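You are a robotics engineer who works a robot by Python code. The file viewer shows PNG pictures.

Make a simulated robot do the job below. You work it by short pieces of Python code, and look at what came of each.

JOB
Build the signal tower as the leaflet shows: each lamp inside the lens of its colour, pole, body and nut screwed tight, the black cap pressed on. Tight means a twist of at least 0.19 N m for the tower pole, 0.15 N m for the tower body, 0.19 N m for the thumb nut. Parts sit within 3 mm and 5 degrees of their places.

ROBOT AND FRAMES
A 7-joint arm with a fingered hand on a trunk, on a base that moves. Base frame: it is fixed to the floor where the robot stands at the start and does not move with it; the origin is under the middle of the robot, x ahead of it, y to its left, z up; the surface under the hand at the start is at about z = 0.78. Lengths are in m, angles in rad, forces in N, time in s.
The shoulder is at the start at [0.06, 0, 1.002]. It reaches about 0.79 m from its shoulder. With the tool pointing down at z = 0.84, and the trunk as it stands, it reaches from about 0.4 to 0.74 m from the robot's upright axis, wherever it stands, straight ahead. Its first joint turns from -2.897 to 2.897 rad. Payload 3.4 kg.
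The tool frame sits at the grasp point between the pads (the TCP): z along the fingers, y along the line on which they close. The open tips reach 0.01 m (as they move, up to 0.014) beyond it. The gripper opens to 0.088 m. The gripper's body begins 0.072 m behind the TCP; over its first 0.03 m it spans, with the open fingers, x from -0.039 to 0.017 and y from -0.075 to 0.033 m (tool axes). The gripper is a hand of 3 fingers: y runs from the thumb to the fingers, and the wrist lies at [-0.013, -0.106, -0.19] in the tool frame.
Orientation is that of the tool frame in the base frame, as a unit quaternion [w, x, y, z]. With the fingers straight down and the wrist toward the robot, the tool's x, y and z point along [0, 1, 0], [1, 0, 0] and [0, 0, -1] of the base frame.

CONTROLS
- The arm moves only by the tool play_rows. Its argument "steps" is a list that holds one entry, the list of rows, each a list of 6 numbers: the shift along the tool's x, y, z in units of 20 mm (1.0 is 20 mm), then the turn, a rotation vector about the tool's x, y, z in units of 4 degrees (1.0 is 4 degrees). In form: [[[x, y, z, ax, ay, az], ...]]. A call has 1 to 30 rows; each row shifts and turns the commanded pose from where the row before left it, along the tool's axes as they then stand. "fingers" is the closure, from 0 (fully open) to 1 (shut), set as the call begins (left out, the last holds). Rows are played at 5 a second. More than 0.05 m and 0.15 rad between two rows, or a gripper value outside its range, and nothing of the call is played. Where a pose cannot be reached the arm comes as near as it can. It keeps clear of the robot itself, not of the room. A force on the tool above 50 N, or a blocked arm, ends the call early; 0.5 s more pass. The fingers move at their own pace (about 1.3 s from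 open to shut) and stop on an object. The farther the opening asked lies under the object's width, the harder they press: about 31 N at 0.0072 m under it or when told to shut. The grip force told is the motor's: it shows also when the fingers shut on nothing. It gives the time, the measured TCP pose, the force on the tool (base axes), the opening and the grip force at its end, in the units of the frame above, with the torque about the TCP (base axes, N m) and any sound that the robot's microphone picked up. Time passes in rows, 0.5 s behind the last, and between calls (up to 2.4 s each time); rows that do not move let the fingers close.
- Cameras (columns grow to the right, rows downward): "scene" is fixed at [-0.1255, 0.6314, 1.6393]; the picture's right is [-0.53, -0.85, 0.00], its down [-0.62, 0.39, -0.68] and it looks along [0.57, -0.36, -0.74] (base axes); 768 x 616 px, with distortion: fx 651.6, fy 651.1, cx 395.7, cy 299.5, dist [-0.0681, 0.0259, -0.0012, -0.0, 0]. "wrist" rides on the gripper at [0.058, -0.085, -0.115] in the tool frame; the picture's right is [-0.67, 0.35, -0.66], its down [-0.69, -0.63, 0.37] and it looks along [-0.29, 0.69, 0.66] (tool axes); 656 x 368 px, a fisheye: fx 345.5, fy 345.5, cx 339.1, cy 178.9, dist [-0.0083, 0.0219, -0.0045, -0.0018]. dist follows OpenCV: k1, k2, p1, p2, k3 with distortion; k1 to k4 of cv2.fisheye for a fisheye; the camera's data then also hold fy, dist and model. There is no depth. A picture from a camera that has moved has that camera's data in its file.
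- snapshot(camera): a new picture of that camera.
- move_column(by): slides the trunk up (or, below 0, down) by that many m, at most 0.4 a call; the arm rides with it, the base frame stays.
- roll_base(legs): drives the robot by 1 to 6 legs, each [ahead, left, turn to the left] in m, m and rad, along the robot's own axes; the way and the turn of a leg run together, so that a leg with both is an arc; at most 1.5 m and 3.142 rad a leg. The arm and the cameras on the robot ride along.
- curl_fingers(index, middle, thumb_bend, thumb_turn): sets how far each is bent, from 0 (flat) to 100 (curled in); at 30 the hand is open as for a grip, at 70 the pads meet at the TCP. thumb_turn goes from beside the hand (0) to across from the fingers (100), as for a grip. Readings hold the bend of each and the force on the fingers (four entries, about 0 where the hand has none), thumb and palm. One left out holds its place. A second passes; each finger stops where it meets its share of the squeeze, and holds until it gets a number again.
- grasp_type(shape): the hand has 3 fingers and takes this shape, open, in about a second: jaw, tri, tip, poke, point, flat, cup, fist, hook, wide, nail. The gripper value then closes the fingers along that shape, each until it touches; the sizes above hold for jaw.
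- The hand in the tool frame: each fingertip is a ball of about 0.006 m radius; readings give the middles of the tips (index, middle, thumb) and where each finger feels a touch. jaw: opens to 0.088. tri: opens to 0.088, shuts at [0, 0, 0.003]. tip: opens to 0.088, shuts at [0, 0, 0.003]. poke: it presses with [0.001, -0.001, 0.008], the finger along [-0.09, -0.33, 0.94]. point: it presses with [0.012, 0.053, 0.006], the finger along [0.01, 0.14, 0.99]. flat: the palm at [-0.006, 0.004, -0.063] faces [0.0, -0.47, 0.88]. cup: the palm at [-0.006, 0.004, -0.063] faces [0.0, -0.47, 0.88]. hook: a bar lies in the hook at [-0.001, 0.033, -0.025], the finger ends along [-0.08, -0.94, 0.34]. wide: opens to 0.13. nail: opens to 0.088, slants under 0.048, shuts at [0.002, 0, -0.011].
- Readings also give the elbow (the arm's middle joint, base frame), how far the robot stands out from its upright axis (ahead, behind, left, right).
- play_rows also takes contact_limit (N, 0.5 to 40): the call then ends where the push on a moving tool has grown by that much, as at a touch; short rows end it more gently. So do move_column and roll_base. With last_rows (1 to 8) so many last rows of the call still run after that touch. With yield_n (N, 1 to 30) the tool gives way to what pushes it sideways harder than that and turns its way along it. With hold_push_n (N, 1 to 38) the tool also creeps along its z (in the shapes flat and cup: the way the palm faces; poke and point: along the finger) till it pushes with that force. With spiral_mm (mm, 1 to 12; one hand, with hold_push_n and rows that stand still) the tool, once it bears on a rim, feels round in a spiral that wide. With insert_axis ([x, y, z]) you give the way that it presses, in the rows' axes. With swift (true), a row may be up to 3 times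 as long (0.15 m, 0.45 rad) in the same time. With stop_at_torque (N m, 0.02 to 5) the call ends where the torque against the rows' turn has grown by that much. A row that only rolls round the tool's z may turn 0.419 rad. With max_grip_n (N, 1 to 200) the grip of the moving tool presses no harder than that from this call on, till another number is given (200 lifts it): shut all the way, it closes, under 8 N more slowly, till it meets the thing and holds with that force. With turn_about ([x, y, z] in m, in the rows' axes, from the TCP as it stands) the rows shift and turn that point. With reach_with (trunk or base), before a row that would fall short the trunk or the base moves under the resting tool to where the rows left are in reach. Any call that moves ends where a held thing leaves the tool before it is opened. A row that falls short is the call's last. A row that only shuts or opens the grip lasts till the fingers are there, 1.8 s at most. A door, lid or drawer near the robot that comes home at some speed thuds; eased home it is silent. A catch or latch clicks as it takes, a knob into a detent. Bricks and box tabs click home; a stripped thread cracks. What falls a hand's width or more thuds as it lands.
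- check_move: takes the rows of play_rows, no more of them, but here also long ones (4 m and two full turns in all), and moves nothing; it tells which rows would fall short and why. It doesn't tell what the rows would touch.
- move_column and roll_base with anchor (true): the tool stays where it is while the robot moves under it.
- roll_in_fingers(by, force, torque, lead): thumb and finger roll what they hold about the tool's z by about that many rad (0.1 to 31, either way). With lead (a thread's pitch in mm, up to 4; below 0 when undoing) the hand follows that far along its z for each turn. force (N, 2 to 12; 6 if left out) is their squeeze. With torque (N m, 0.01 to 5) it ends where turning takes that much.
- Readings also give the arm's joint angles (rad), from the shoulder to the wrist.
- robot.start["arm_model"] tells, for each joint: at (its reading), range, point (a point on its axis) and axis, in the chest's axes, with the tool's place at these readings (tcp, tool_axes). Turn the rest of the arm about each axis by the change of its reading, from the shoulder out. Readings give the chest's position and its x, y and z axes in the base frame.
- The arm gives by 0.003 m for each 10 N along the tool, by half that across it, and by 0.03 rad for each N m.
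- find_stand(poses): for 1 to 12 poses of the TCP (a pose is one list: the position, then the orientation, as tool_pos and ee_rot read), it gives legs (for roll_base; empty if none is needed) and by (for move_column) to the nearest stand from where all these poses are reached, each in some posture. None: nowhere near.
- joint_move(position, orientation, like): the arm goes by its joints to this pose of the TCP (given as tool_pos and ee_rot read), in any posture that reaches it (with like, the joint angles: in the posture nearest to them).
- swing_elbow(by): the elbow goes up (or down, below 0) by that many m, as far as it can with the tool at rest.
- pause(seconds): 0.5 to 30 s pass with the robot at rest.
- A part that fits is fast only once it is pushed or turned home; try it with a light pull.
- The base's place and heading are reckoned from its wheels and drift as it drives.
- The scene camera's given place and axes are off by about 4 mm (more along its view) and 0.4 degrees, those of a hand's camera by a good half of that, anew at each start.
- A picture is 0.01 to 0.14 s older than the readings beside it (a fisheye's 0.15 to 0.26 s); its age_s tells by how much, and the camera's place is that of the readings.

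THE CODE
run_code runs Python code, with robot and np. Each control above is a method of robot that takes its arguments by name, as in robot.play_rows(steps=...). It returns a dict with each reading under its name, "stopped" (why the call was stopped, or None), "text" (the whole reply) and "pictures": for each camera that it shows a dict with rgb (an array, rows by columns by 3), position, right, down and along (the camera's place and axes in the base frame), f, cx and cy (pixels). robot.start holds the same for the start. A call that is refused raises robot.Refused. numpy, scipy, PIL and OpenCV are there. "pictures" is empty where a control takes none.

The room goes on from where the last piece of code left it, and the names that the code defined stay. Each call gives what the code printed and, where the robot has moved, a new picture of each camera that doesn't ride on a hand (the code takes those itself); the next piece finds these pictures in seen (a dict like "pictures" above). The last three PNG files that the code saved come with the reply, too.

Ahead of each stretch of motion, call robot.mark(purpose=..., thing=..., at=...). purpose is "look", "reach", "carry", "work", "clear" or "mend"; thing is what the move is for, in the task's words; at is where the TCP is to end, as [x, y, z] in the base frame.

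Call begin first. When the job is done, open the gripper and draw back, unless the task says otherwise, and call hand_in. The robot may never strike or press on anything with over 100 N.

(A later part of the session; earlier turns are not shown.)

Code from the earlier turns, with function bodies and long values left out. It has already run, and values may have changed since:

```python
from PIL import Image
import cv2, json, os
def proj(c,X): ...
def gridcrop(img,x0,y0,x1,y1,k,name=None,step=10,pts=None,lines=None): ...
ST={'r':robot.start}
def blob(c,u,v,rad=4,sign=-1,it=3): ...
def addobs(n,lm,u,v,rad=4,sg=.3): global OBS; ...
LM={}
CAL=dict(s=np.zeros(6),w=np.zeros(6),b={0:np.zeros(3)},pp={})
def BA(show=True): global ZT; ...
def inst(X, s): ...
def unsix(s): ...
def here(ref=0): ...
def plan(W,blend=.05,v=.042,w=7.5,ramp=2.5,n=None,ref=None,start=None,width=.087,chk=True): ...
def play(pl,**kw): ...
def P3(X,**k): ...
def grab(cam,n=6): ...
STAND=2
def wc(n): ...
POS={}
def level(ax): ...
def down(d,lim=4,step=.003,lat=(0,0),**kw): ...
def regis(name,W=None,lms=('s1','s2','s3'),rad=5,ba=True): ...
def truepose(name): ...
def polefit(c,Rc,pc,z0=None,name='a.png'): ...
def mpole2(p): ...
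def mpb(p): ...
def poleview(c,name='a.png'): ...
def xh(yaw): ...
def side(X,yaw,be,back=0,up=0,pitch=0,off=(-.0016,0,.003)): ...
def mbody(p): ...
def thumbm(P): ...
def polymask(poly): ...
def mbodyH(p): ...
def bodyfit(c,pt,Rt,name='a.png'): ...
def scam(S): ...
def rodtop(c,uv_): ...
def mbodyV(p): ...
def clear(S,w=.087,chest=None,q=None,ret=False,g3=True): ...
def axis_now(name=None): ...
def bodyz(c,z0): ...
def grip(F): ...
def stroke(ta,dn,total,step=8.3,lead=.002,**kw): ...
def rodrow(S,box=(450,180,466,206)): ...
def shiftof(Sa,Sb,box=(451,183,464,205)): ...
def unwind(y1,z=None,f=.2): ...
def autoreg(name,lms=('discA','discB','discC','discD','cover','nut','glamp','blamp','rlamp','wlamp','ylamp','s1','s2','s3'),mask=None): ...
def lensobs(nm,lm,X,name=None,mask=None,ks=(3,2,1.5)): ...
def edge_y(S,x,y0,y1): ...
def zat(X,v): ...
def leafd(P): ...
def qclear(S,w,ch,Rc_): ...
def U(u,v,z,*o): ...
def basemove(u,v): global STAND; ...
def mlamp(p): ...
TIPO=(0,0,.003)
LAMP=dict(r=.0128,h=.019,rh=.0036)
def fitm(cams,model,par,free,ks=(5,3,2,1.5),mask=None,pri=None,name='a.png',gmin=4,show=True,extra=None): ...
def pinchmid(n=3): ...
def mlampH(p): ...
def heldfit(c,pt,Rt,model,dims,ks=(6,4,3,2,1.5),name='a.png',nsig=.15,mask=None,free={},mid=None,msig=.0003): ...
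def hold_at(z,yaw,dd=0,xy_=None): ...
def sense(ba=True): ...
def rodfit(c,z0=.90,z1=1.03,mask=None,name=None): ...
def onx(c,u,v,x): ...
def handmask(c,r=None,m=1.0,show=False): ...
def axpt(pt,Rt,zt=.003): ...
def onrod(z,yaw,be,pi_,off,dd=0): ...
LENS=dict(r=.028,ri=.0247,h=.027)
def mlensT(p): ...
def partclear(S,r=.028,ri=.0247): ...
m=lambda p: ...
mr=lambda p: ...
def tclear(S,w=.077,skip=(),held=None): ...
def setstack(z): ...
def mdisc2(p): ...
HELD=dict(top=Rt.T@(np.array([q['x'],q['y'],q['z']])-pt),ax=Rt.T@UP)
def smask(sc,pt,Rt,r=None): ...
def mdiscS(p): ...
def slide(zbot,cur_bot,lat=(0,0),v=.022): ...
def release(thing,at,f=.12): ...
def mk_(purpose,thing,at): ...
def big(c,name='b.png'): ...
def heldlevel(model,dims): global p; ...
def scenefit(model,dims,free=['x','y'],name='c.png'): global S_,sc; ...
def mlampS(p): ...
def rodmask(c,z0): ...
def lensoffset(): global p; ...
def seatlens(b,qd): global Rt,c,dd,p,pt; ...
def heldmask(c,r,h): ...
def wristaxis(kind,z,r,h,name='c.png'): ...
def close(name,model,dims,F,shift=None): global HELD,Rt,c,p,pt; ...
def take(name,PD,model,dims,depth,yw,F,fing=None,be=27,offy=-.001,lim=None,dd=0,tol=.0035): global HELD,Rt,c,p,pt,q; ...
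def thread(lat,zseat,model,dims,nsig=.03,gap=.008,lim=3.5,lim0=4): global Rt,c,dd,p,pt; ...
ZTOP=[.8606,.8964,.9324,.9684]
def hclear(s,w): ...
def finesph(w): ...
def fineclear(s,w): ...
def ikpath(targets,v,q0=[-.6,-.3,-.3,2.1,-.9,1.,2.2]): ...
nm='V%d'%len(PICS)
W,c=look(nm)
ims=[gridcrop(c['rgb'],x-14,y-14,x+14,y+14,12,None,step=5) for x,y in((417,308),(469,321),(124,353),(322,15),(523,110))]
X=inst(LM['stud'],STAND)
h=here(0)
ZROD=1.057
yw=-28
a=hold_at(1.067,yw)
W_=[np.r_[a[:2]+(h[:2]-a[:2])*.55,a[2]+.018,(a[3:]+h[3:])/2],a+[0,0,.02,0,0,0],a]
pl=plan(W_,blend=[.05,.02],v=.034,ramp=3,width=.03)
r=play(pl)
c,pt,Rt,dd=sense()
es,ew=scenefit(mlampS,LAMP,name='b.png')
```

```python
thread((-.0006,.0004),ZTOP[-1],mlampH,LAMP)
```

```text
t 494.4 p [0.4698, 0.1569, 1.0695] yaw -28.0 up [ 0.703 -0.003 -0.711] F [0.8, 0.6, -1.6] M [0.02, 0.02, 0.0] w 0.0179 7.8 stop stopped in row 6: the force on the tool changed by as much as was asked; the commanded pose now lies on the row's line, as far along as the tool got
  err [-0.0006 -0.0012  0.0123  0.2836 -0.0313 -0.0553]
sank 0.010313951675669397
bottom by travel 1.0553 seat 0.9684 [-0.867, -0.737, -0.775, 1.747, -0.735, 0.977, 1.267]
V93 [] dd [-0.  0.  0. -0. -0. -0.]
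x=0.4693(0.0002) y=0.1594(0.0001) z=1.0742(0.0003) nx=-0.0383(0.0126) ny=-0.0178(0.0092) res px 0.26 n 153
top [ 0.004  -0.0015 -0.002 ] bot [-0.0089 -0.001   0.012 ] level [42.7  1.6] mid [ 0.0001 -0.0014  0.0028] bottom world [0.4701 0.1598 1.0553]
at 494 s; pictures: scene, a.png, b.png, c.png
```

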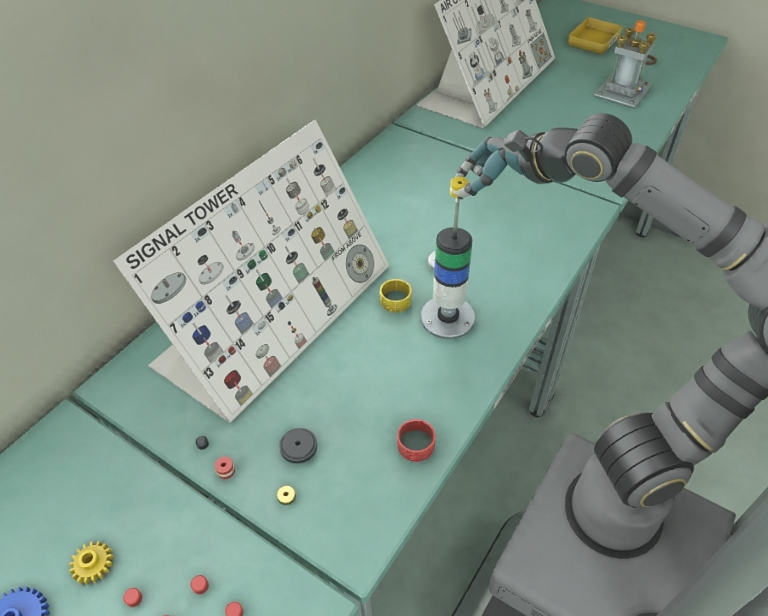

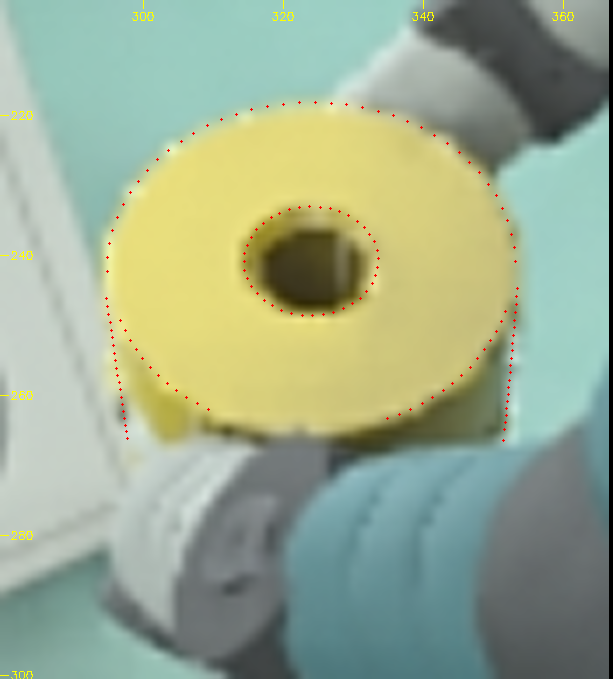

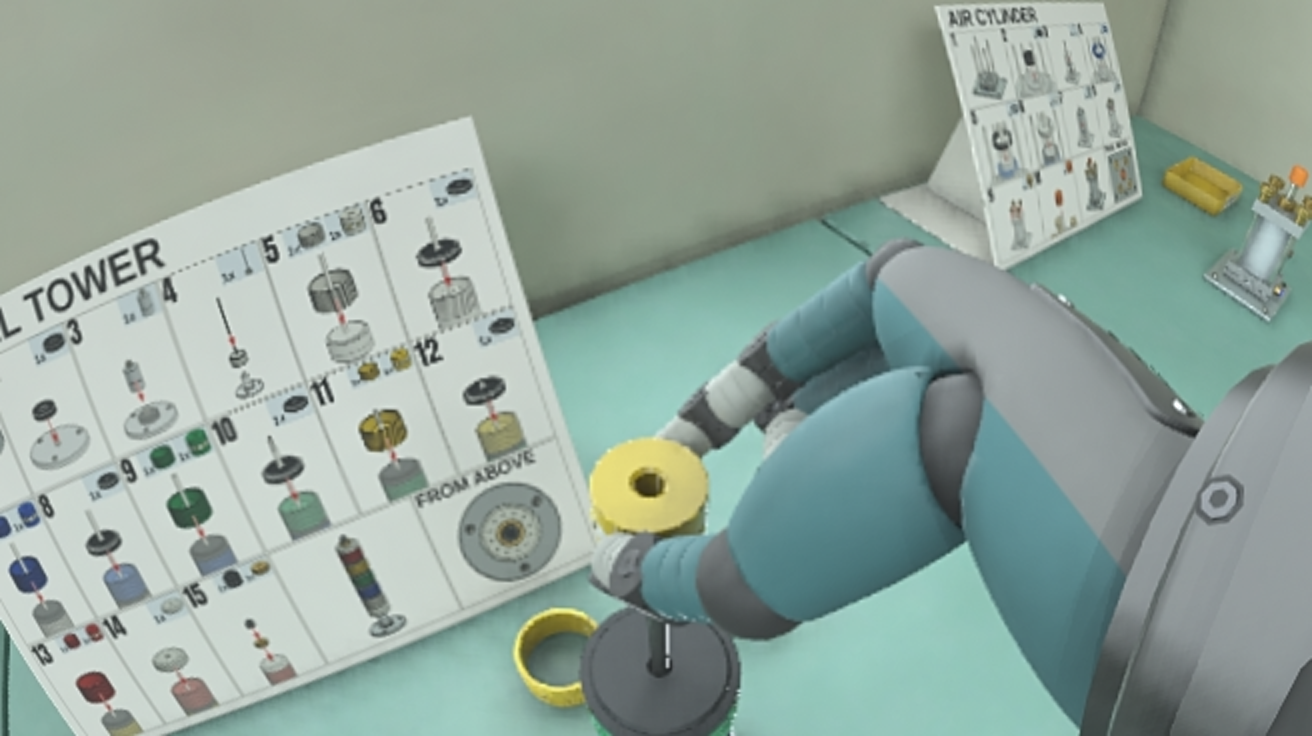

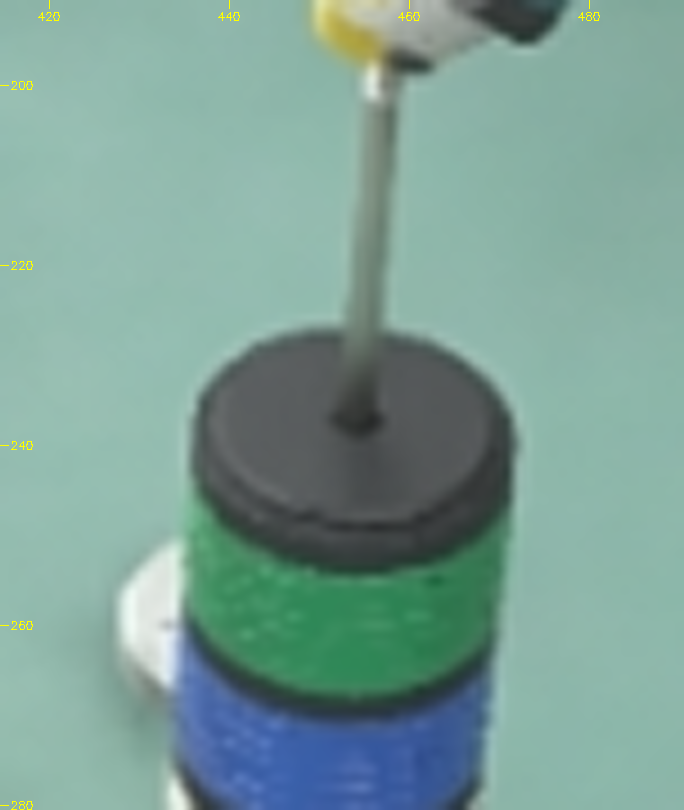

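```python
thread((.0006,.0007),ZTOP[-1],mlampH,LAMP,lim0=4.5)
```

```text
t 496.0 p [0.471, 0.1582, 1.0578] yaw -28.0 up [ 0.701  0.001 -0.713] F [0.0, 0.3, 0.3] M [0.0, -0.02, 0.01] w 0.018 8.0 stop None
  err [ 0.0004  0.0001  0.      0.026  -0.1044 -0.1419]
sank 0.012250024035255658
t 497.8 p [0.4703, 0.1583, 0.9925] yaw -28.0 up [ 0.701  0.001 -0.713] F [2.2, 0.6, 0.5] M [0.0, -0.01, 0.0] w 0.0185 7.9 stop None
  err [-0.0007  0.0001  0.0013  0.      0.      0.    ]
t 499.6 p [0.4721, 0.1574, 0.983] yaw -28.0 up [ 0.701  0.001 -0.713] F [1.2, 0.7, 2.0] M [0.03, 0.04, -0.01] w 0.0194 8.6 stop stopped in row 6: the force on the tool changed by as much as was asked; the commanded pose now lies on the row's line, as far along as the tool got
  err [ 0.0018 -0.0009  0.0048  0.      0.      0.    ]
bottom by travel 0.9682 seat 0.9684 [-0.756, -0.798, -0.831, 2.065, -0.822, 0.73, 1.344]
V94 [] dd [-0.  0.  0. -0. -0. -0.]
x=0.4716(0.0003) y=0.1598(0.0001) z=0.9880(0.0004) nx=-0.0558(0.0118) ny=-0.0172(0.0084) res px 0.26 n 132
top [ 0.0048 -0.002  -0.0021] bot [-0.0079 -0.0012  0.012 ] level [42.2  2.3] mid [ 0.     -0.0015  0.0029] bottom world [0.4727 0.1602 0.969 ]
at 500 s; pictures: scene, a.png, b.png, c.png
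```

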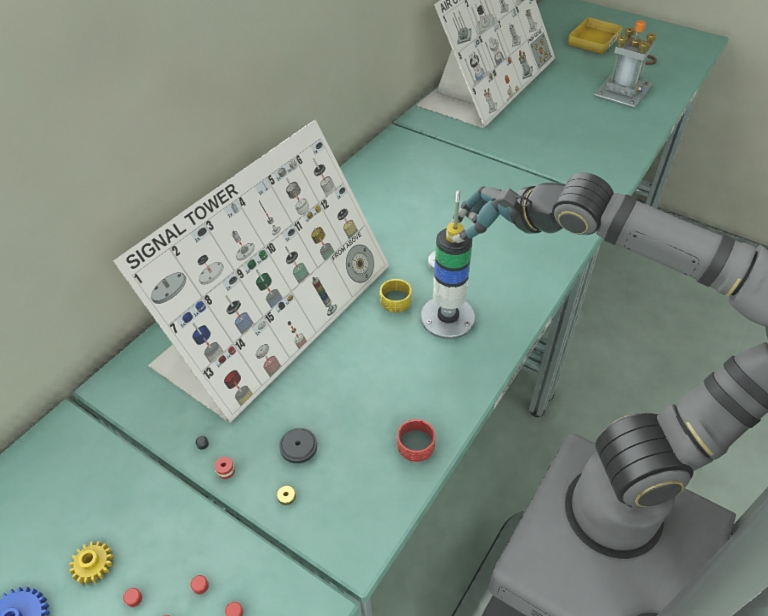

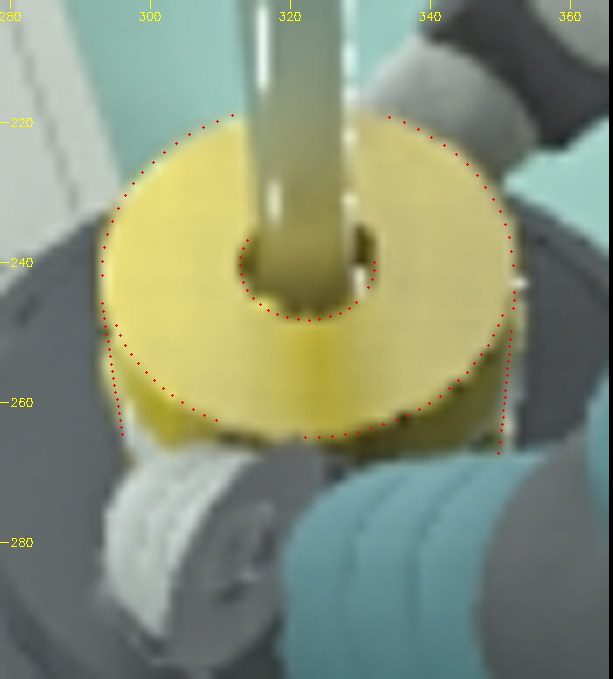

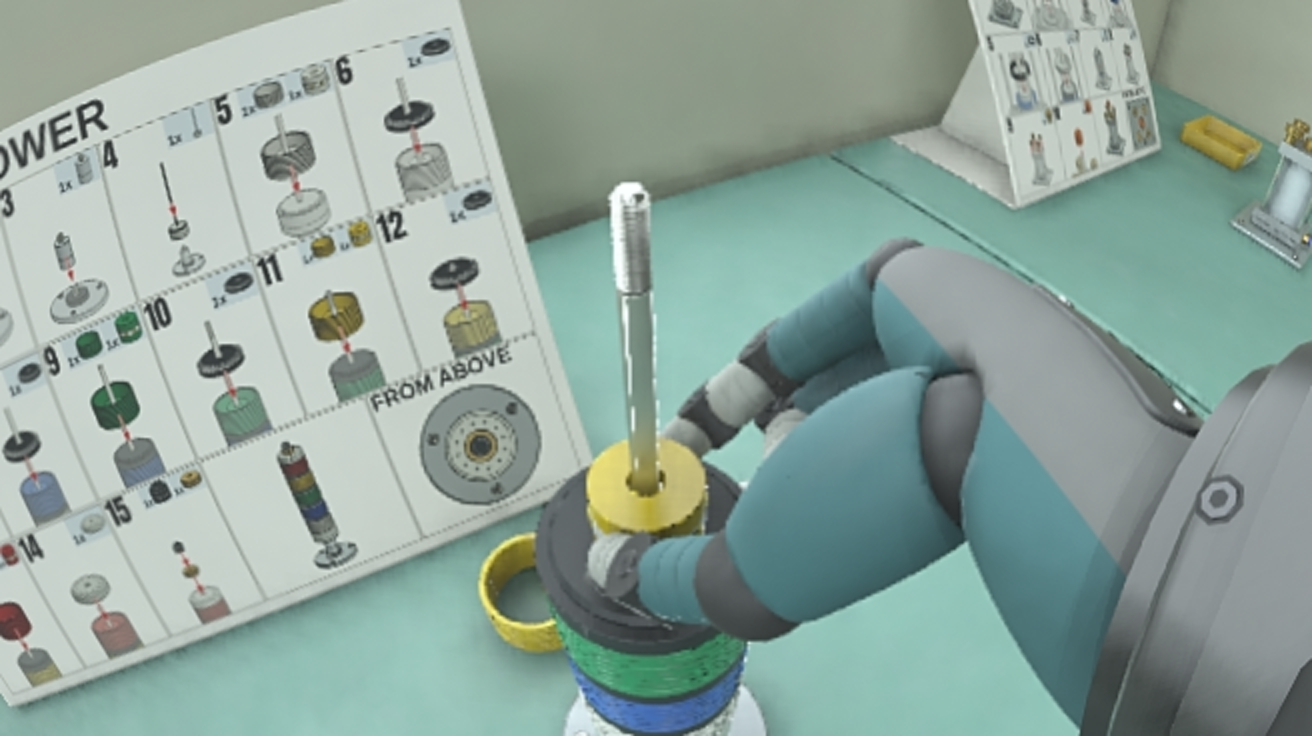

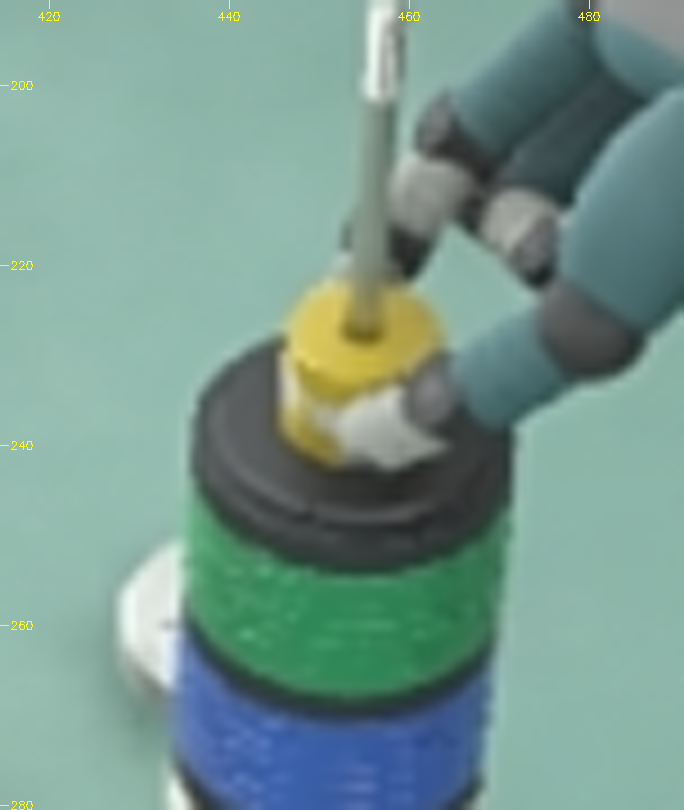

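```python
S_=grab('scene',6);sc=scam(S_)
def drawsph(cam,img,box,k,w,pt,Rt,f):
    a=gridcrop(img,*box,k,None,step=0)
    for P,rad in finesph(w):
        Y=pt+Rt@P;u_=proj(cam,Y)[0];cv2.circle(a,(int((u_[0]-box[0]+.5)*k),int((u_[1]-box[1]+.5)*k)),int(rad/np.linalg.norm(Y-cam['position'])*f*k),(255,0,0),1)
    return a
Image.fromarray(drawsph(sc,S_['rgb'],(430,150,630,270),6,.022,pt,Rt,651)).save('a.png')
Image.fromarray(drawsph(c,c['rgb'],(260,90,560,368),3,.022,pt,Rt,345)).save('b.png')
setstack(.9684);h=here(0);yw0=h[3];yw,be=-112,24
G=inst(POS['ylens'],STAND)-[0,0,.0055]
g=side(G,yw,be,back=.008,up=.03,off=TIPO)
W_=[h+np.r_[-.06*xh(yw0)+[-.01,0,.016],-5,-2,0],np.r_[.37,.14,.99,-52,36,0],np.r_[.39,.29,.94,-80,28,0],U(.235,.575,.875,yw,be,0),g]
pl=plan(W_+[side(G,yw,be,off=TIPO)],blend=[.04,.05,.05,.04,.01],v=.04,width=.07);tclear(pl[0],.07,skip=['ylens'])
for k in range(len(pl[0])):print(k,pl[0][k][3].round(0),fineclear(pl[0][k],.072))
```

```text
clear {'leaf': (0.031, 17, 9), 'tower': (0.029, 0, 6), 'stack': (0.002, 15, 5), 'stack-arm': (0.075, 17, 15)} ikerr 0.0000 j6 0.74 q [-0.04  0.65 -0.01  1.24 -0.69  1.56  2.68]
18 rows; every row is in reach
fingertips at the last pose, as now bent (base frame): [[0.546, 0.204, 0.801], [0.526, 0.229, 0.845], [0.558, 0.234, 0.801]]
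parts {}
0 -29.0 stack 0.013(16) rod 0.024(15) plate 0.185 leaf 0.215(0)
1 -31.0 stack 0.028(16) rod 0.045(0) plate 0.191 leaf 0.239(0)
2 -37.0 stack 0.044(0) rod 0.062(0) plate 0.198 leaf 0.271(0)
3 -44.0 stack 0.046(0) rod 0.065(0) plate 0.196 leaf 0.288(0)
4 -50.0 stack 0.048(0) rod 0.070(0) plate 0.192 leaf 0.298(0)
5 -57.0 stack 0.044(0) rod 0.068(0) plate 0.184 leaf 0.295(0)
6 -63.0 stack 0.039(0) rod 0.064(0) plate 0.172 leaf 0.279(0)
7 -70.0 stack 0.048(0) rod 0.073(0) plate 0.161 leaf 0.256(16)
8 -77.0 stack 0.065(0) rod 0.090(0) plate 0.154 leaf 0.230(16)
9 -83.0 stack 0.071(0) rod 0.096(0) plate 0.144 leaf 0.202(16)
10 -90.0 stack 0.064(0) rod 0.089(0) plate 0.128 leaf 0.172(16)
11 -97.0 stack 0.057(3) rod 0.082(3) plate 0.112 leaf 0.142(16)
12 -104.0 stack 0.053(3) rod 0.078(3) plate 0.098 leaf 0.112(16)
13 -110.0 stack 0.045(3) rod 0.070(3) plate 0.080 leaf 0.081(16)
14 -112.0 stack 0.028(3) rod 0.053(3) plate 0.058 leaf 0.064(16)
15 -112.0 stack 0.019(3) rod 0.044(3) plate 0.041 leaf 0.051(16)
16 -112.0 stack 0.023(10) rod 0.048(10) plate 0.022 leaf 0.036(16)
17 -112.0 stack 0.024(9) rod 0.049(9) plate 0.016 leaf 0.028(16)
at 500 s; pictures: scene, a.png, b.png
```

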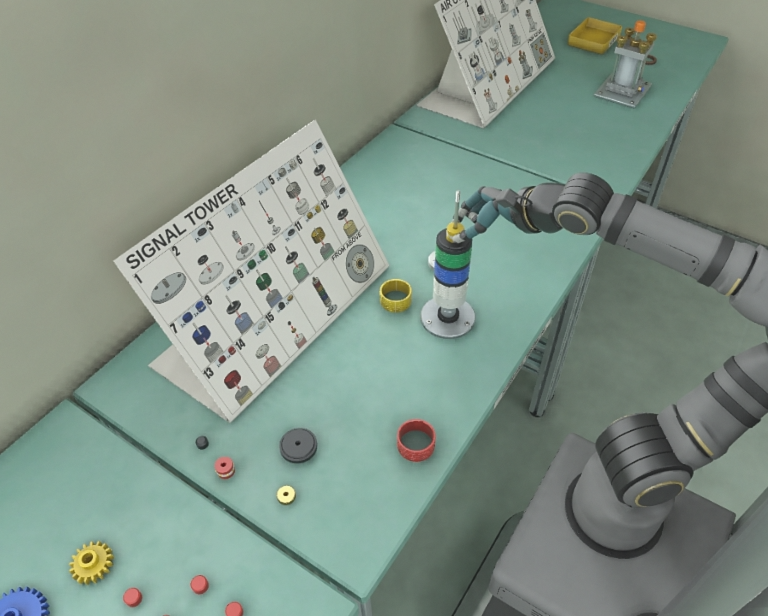

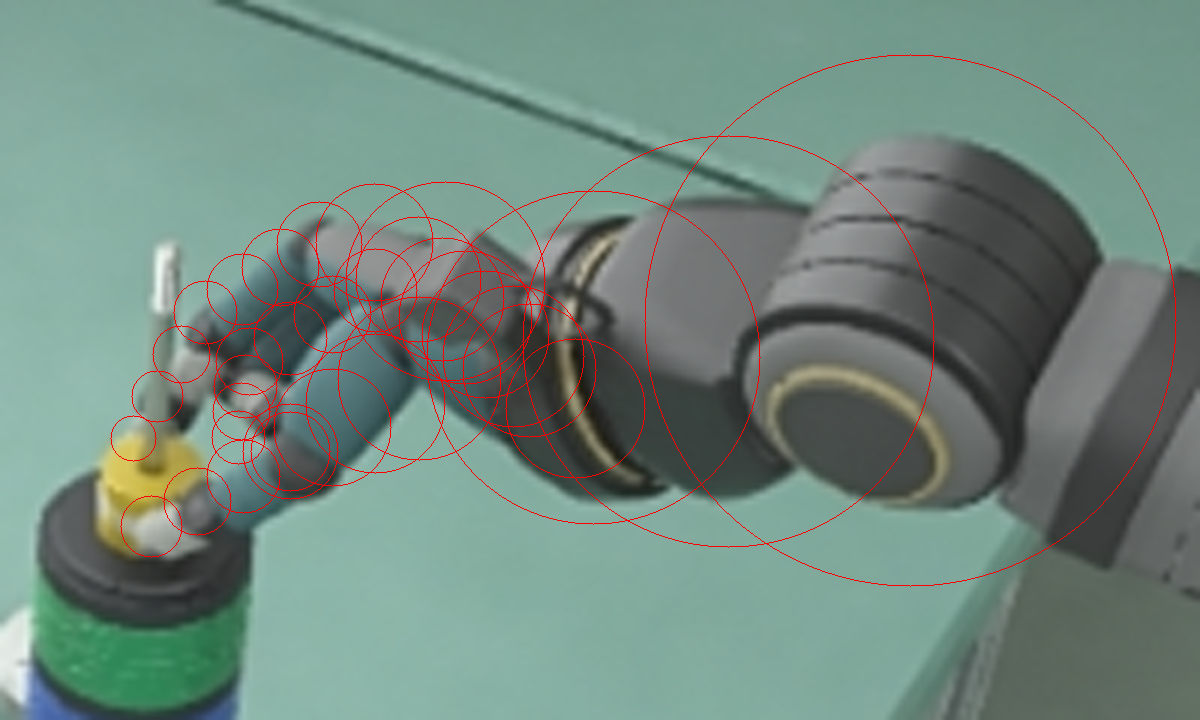

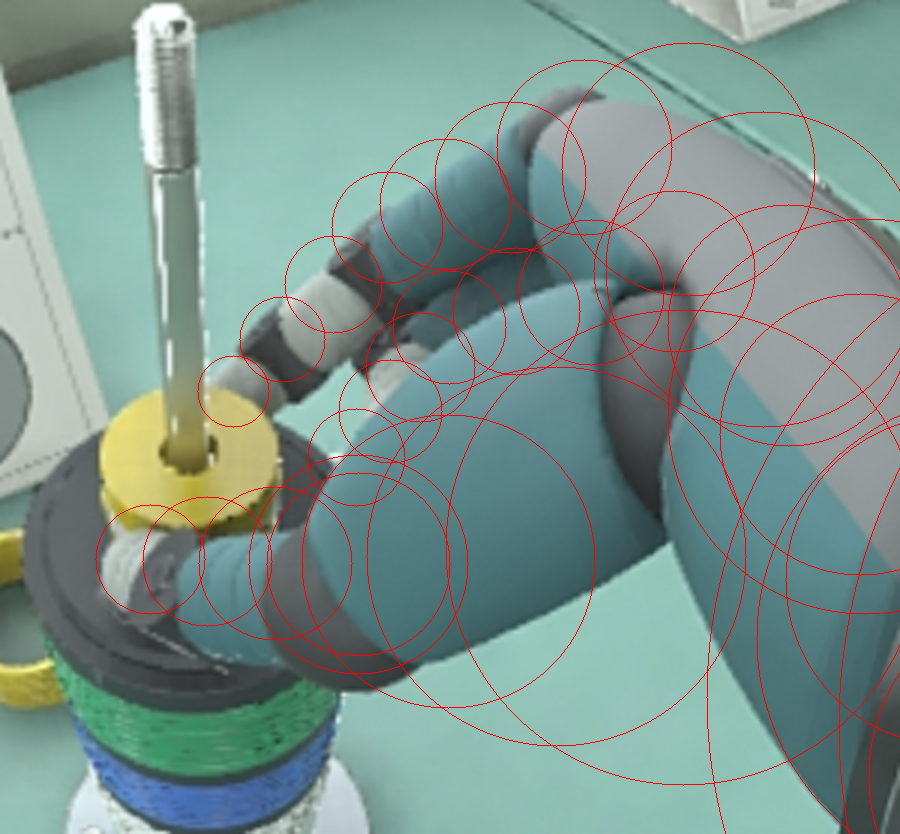

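```python
g=side(G,yw,be,back=.002,up=.03,off=TIPO)
W_=[h+np.r_[-.06*xh(yw0)+[-.01,0,.016],-5,-2,0],np.r_[.37,.14,.99,-52,36,0],np.r_[.39,.29,.94,-80,28,0],U(.255,.585,.875,yw,be,0),g]
pl=plan(W_,blend=[.04,.05,.05,.04],v=.038,ramp=3,width=.07)
print([fineclear(s,.072)[:16]+fineclear(s,.072)[-15:] for s in pl[0][-6:]])
release('yellow lamp',W_[0],.17)
mk_('reach','yellow lens',side(G,yw,be,off=TIPO))
r=play(plan(W_,blend=[.04,.05,.05,.04],v=.038,ramp=3,chk=False));print(r['joint angles'])
c,pt,Rt,dd=sense()
p=fitm(c,mlensT,P3(inst(POS['ylens'],STAND),**LENS),['x','y','z'],mask=handmask(c),gmin=2,ks=(8,5,3,2,1.5));print(inst(POS['ylens'],STAND))
big(c)
```

```text
clear {'leaf': (0.047, 17, 9), 'tower': (0.029, 0, 6), 'stack': (0.004, 17, 5)} ikerr 0.0000 j6 0.73 q [-0.05  0.62 -0.02  1.19 -0.69  1.63  2.63]
18 rows; every row is in reach
fingertips at the last pose, as now bent (base frame): [[0.544, 0.204, 0.831], [0.525, 0.23, 0.875], [0.557, 0.235, 0.831]]
['stack 0.064(3) r leaf 0.106(16)', 'stack 0.065(3) r leaf 0.072(16)', 'stack 0.048(3) r leaf 0.056(16)', 'stack 0.030(3) r leaf 0.050(16)', 'stack 0.024(3) r leaf 0.046(16)', 'stack 0.023(9) r leaf 0.044(16)']
t 501.1 p [0.4721, 0.1575, 0.9827] yaw -27.9 up [ 0.702 -0.001 -0.712] F [-0.5, -0.1, -0.1] M [0.02, 0.02, 0.0] w 0.0753 0.1 stop None
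t 506.4 p [0.5492, 0.2176, 0.8344] yaw -111.9 up [ 0.406 -0.003 -0.914] F [-0.2, 0.0, 0.5] M [0.01, 0.03, 0.02] w 0.0753 0.1 stop None
  err [-0.0014  0.0009 -0.0004  0.1265 -0.062   0.1632]
[-0.354, 0.667, -0.506, 1.197, -0.421, 1.541, 2.496]
V95 ['cover'] dd [ 0.0001 -0.0001  0.0001  0.0075  0.0103 -0.0096]
x=0.5551(0.0001) y=0.2156(0.0002) z=0.8092(0.0004) res px 0.12 n 122
[0.5539 0.2152 0.8075]
at 506 s; pictures: scene, a.png, b.png
```

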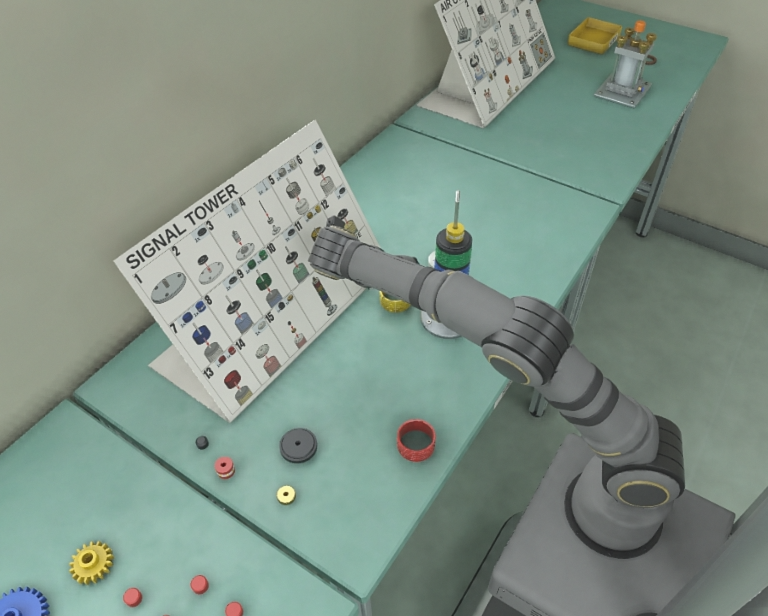

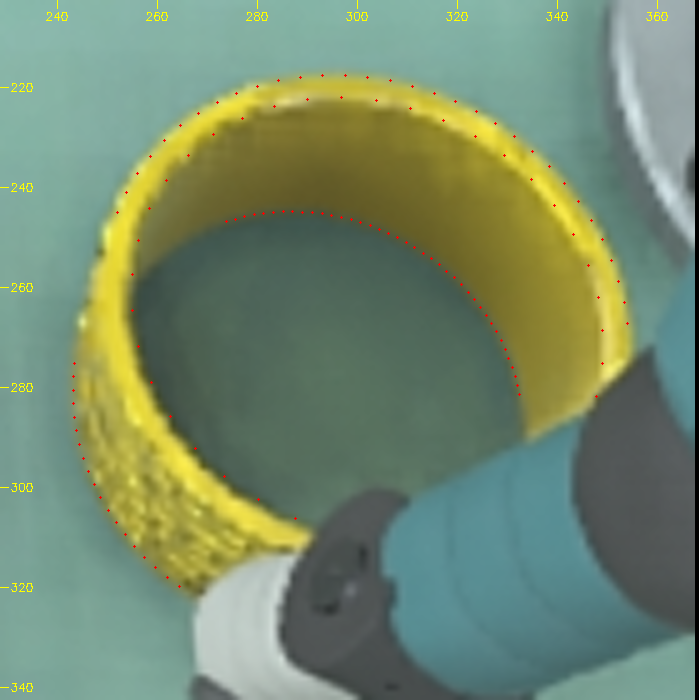

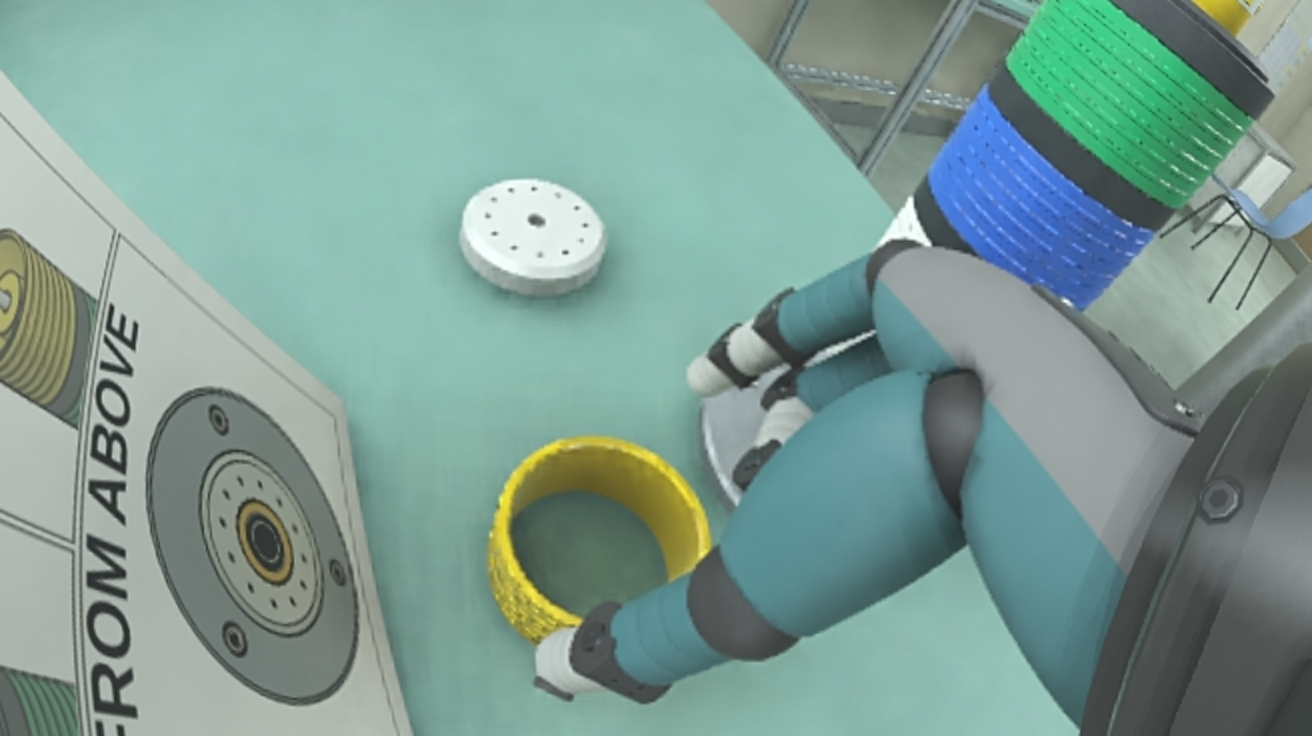

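```python
ok=take('ylens',dict(p),mlensT,LENS,.0062,yw,8,be=be,offy=-.001,dd=dd)
if ok:
    heldlevel(mlensT,LENS)
    yw=-45
    a=hold_at(1.095,yw);b=hold_at(ZTOP[-1]+.012,yw);h=here(0)
    W_=[h+np.r_[U(.004,.006,.045)-U(0,0,0),0,0,0],U(.245,.57,.92,-100,*a[4:]),U(.165,.585,1.07,-65,*a[4:]),a+[0,0,.012,0,0,0],b]
    pl=plan(W_,blend=[.03,.05,.05,.04],v=.036,ramp=3,width=.056);partclear(pl[0]);tclear(pl[0],.056,held=.028)
    X=inst(LM['stud'],STAND)
    for k,s in enumerate(pl[0]):
        pp,R=unsix(s);bb=pp+R@HELD['bot'];print(k,fineclear(s,.052),'lens d %.3f z %.3f'%(np.linalg.norm(bb[:2]-X[:2]),bb[2]))
```

```text
t 507.7 p [0.5526, 0.216, 0.8051] yaw -111.9 up [ 0.404  0.01  -0.915] F [0.1, -0.4, 0.3] M [0.02, -0.02, 0.04] w 0.0753 0.1 stop None
  err [-0.0011  0.0009 -0.0008  0.0805 -0.1601 -0.5532]
V96 ['cover'] dd [ 0.0002  0.0003 -0.0003  0.0164 -0.0027  0.0413]
x=0.5559(0.0001) y=0.2161(0.0001) res px 0.28 n 113
in tool [ 0.0003 -0.003   0.0037] lat 0.0002 dz -0.0006
t 509.8 p [0.5525, 0.2164, 0.8047] yaw -112.0 up [ 0.404  0.007 -0.915] F [0.4, 0.4, 0.4] M [-0.01, -0.01, 0.0] w 0.0509 8.0 stop None
   [[0.0001, 0.0319, 0.0032], [-0.0068, -0.0026, -0.0456], [-0.0005, -0.032, 0.0024]] [7.1, 0.1, 0.0, 0.1, 7.1, 0.1] [[-0.0005, 0.0283, 0.0034], None, [-0.0007, -0.0274, 0.0037]]
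V97 ['cover'] dd [-0.0001 -0.      0.     -0.0056 -0.0024 -0.0047]
x=0.5550(0.0001) y=0.2139(0.0002) z=0.8076(0.0003) nx=0.0081(0.0048) ny=0.0074(0.0048) res px 0.13 n 118
top [ 0.0025  0.0002 -0.0011] bot [-0.0086  0.0002  0.0235] level [24.1  0.1] mid [-0.0006  0.0004  0.0035] bottom world [0.5547 0.2137 0.7806]
x=0.5548(0.0001) y=0.2138(0.0002) z=0.8079(0.0003) res px 0.15 n 115
{'top': array([ 0.0025,  0.0003, -0.0014]), 'ax': array([ 0.4043,  0.0075, -0.9146]), 'h': 0.027, 'bot': array([-0.0085,  0.0001,  0.0232])}
clear {'leaf': (0.039, 0, 9), 'tower': (0.011, 18, 4), 'stack': (0.009, 0, 5)} ikerr 0.0000 j6 1.00 q [ 0.22 -0.29 -0.03  1.78 -0.4   1.    1.21]
19 rows; every row is in reach
fingertips at the last pose, as now bent (base frame): [[0.492, 0.137, 1.002], [0.448, 0.144, 1.044], [0.447, 0.182, 1.001]]
part-rod clearance 0.0216 at row 14
parts {}
0 stack 0.024(9) rod 0.049(9) plate 0.028 leaf 0.039(16) lens d 0.101 z 0.790
1 stack 0.027(10) rod 0.052(10) plate 0.043 leaf 0.047(16) lens d 0.103 z 0.810
2 stack 0.032(3) rod 0.057(3) plate 0.068 leaf 0.061(16) lens d 0.106 z 0.837
3 stack 0.038(3) rod 0.063(3) plate 0.090 leaf 0.077(16) lens d 0.114 z 0.859
4 stack 0.047(3) rod 0.072(3) plate 0.115 leaf 0.094(16) lens d 0.123 z 0.882
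5 stack 0.052(3) rod 0.077(3) plate 0.141 leaf 0.117(16) lens d 0.128 z 0.908
6 stack 0.053(3) rod 0.073(3) plate 0.167 leaf 0.146(16) lens d 0.124 z 0.936
7 stack 0.057(0) rod 0.068(3) plate 0.194 leaf 0.176(16) lens d 0.119 z 0.965
8 stack 0.067(0) rod 0.064(3) plate 0.221 leaf 0.206(16) lens d 0.115 z 0.993
9 stack 0.086(0) rod 0.064(3) plate 0.249 leaf 0.237(16) lens d 0.113 z 1.022
10 stack 0.103(0) rod 0.060(1) plate 0.274 leaf 0.262(0) lens d 0.100 z 1.048
11 stack 0.116(0) rod 0.046(0) plate 0.292 leaf 0.273(0) lens d 0.074 z 1.067
12 stack 0.130(0) rod 0.044(0) plate 0.306 leaf 0.280(0) lens d 0.046 z 1.082
13 stack 0.142(16) rod 0.056(0) plate 0.318 leaf 0.286(0) lens d 0.017 z 1.095
14 stack 0.118(16) rod 0.040(16) plate 0.295 leaf 0.275(0) lens d 0.000 z 1.073
15 stack 0.086(16) rod 0.022(16) plate 0.263 leaf 0.259(0) lens d 0.000 z 1.040
16 stack 0.055(16) rod 0.009(15) plate 0.232 leaf 0.244(0) lens d 0.000 z 1.010
17 stack 0.035(16) rod 0.009(15) plate 0.212 leaf 0.235(0) lens d 0.000 z 0.990
18 stack 0.026(16) rod 0.009(15) plate 0.203 leaf 0.230(0) lens d 0.000 z 0.980
at 510 s; pictures: scene, a.png, b.png
```

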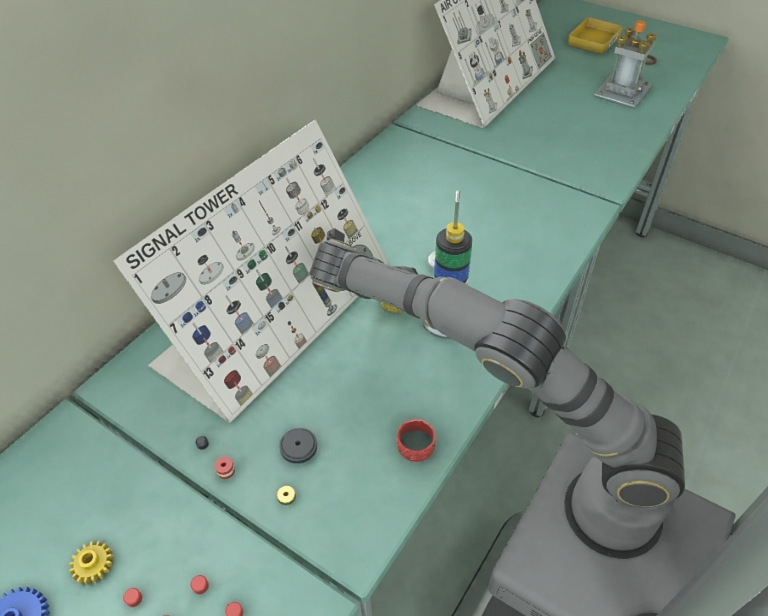

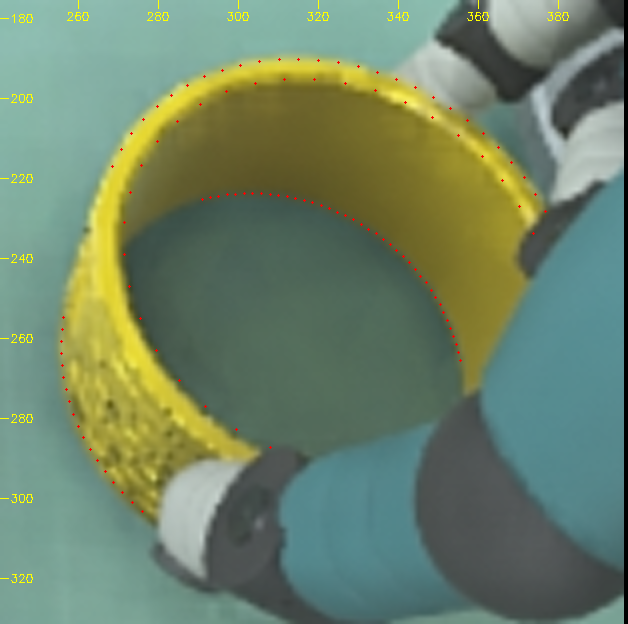

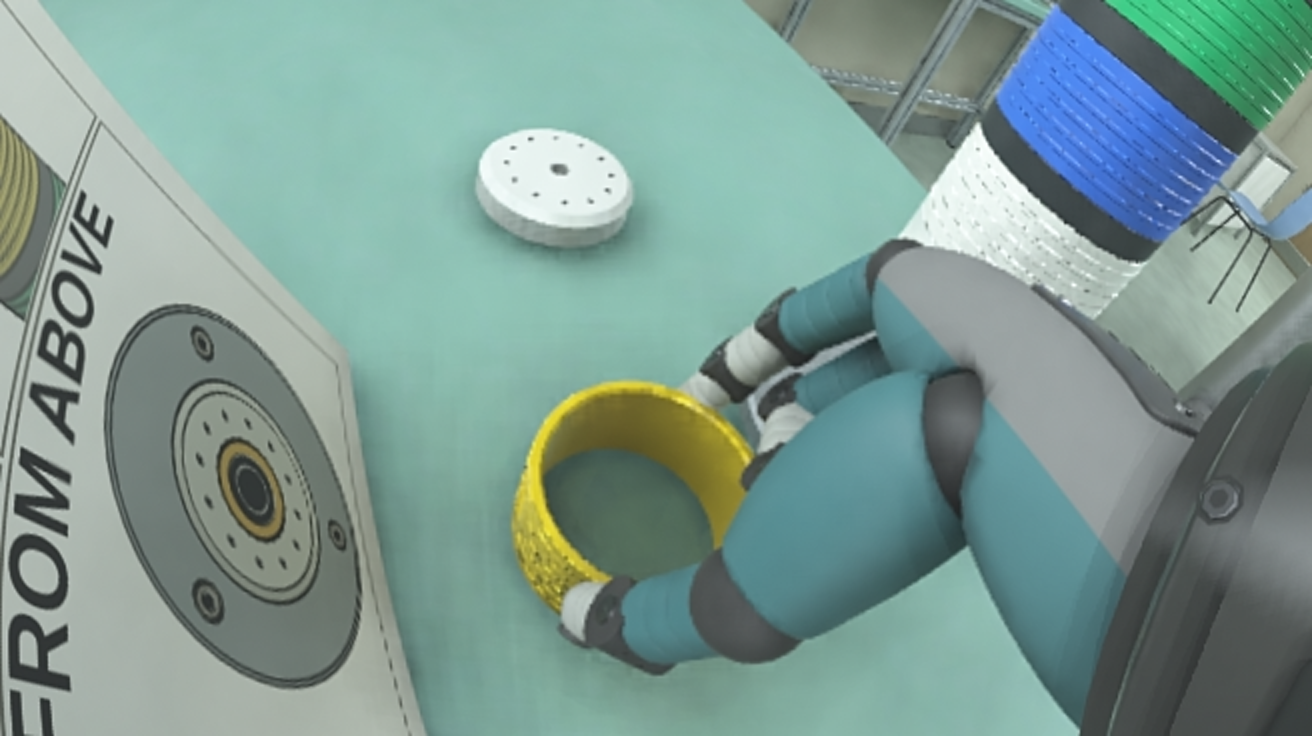

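```python
mk_('carry','yellow lens',hold_at(ZTOP[-1]-.003,yw))
r=play(plan(W_,blend=[.03,.05,.05,.03],v=.034,ramp=3,chk=False));print(r['joint angles'])
c,pt,Rt,dd=sense()
b,qd=lensoffset()
```

```text
t 514.3 p [0.4675, 0.1592, 1.0052] yaw -44.9 up [ 0.411  0.01  -0.912] F [-0.8, 0.0, 0.1] M [-0.02, 0.02, 0.0] w 0.0505 8.4 stop None
  err [-0.0025  0.0012  0.0001  0.088   0.4062 -0.1484]
[-0.55, -0.389, -0.576, 1.789, -0.737, 1.115, 1.44]
V98 ['s1'] dd [-0.0002  0.0006 -0.0002  0.0128  0.0347  0.0685]
x=0.4693(0.0002) y=0.1596(0.0001) z=1.0077(0.0004) nx=-0.0148(0.0056) ny=0.0200(0.0046) res px 0.20 n 103
top [ 0.0028 -0.0001 -0.0011] bot [-0.0083  0.0002  0.0235] level [24.4  0.7] mid [-0.0001  0.0005  0.0032] bottom world [0.4697 0.1591 0.9807]
x=0.4701(0.0001) y=0.1609(0.0001) res px 0.15 n 75
axis [0.4713 0.1597 0.8065] lens-axis [-0.0016 -0.0006] lens-disc [-0.0004 -0.0018]
at 514 s; pictures: scene, a.png, c.png, b.png
```

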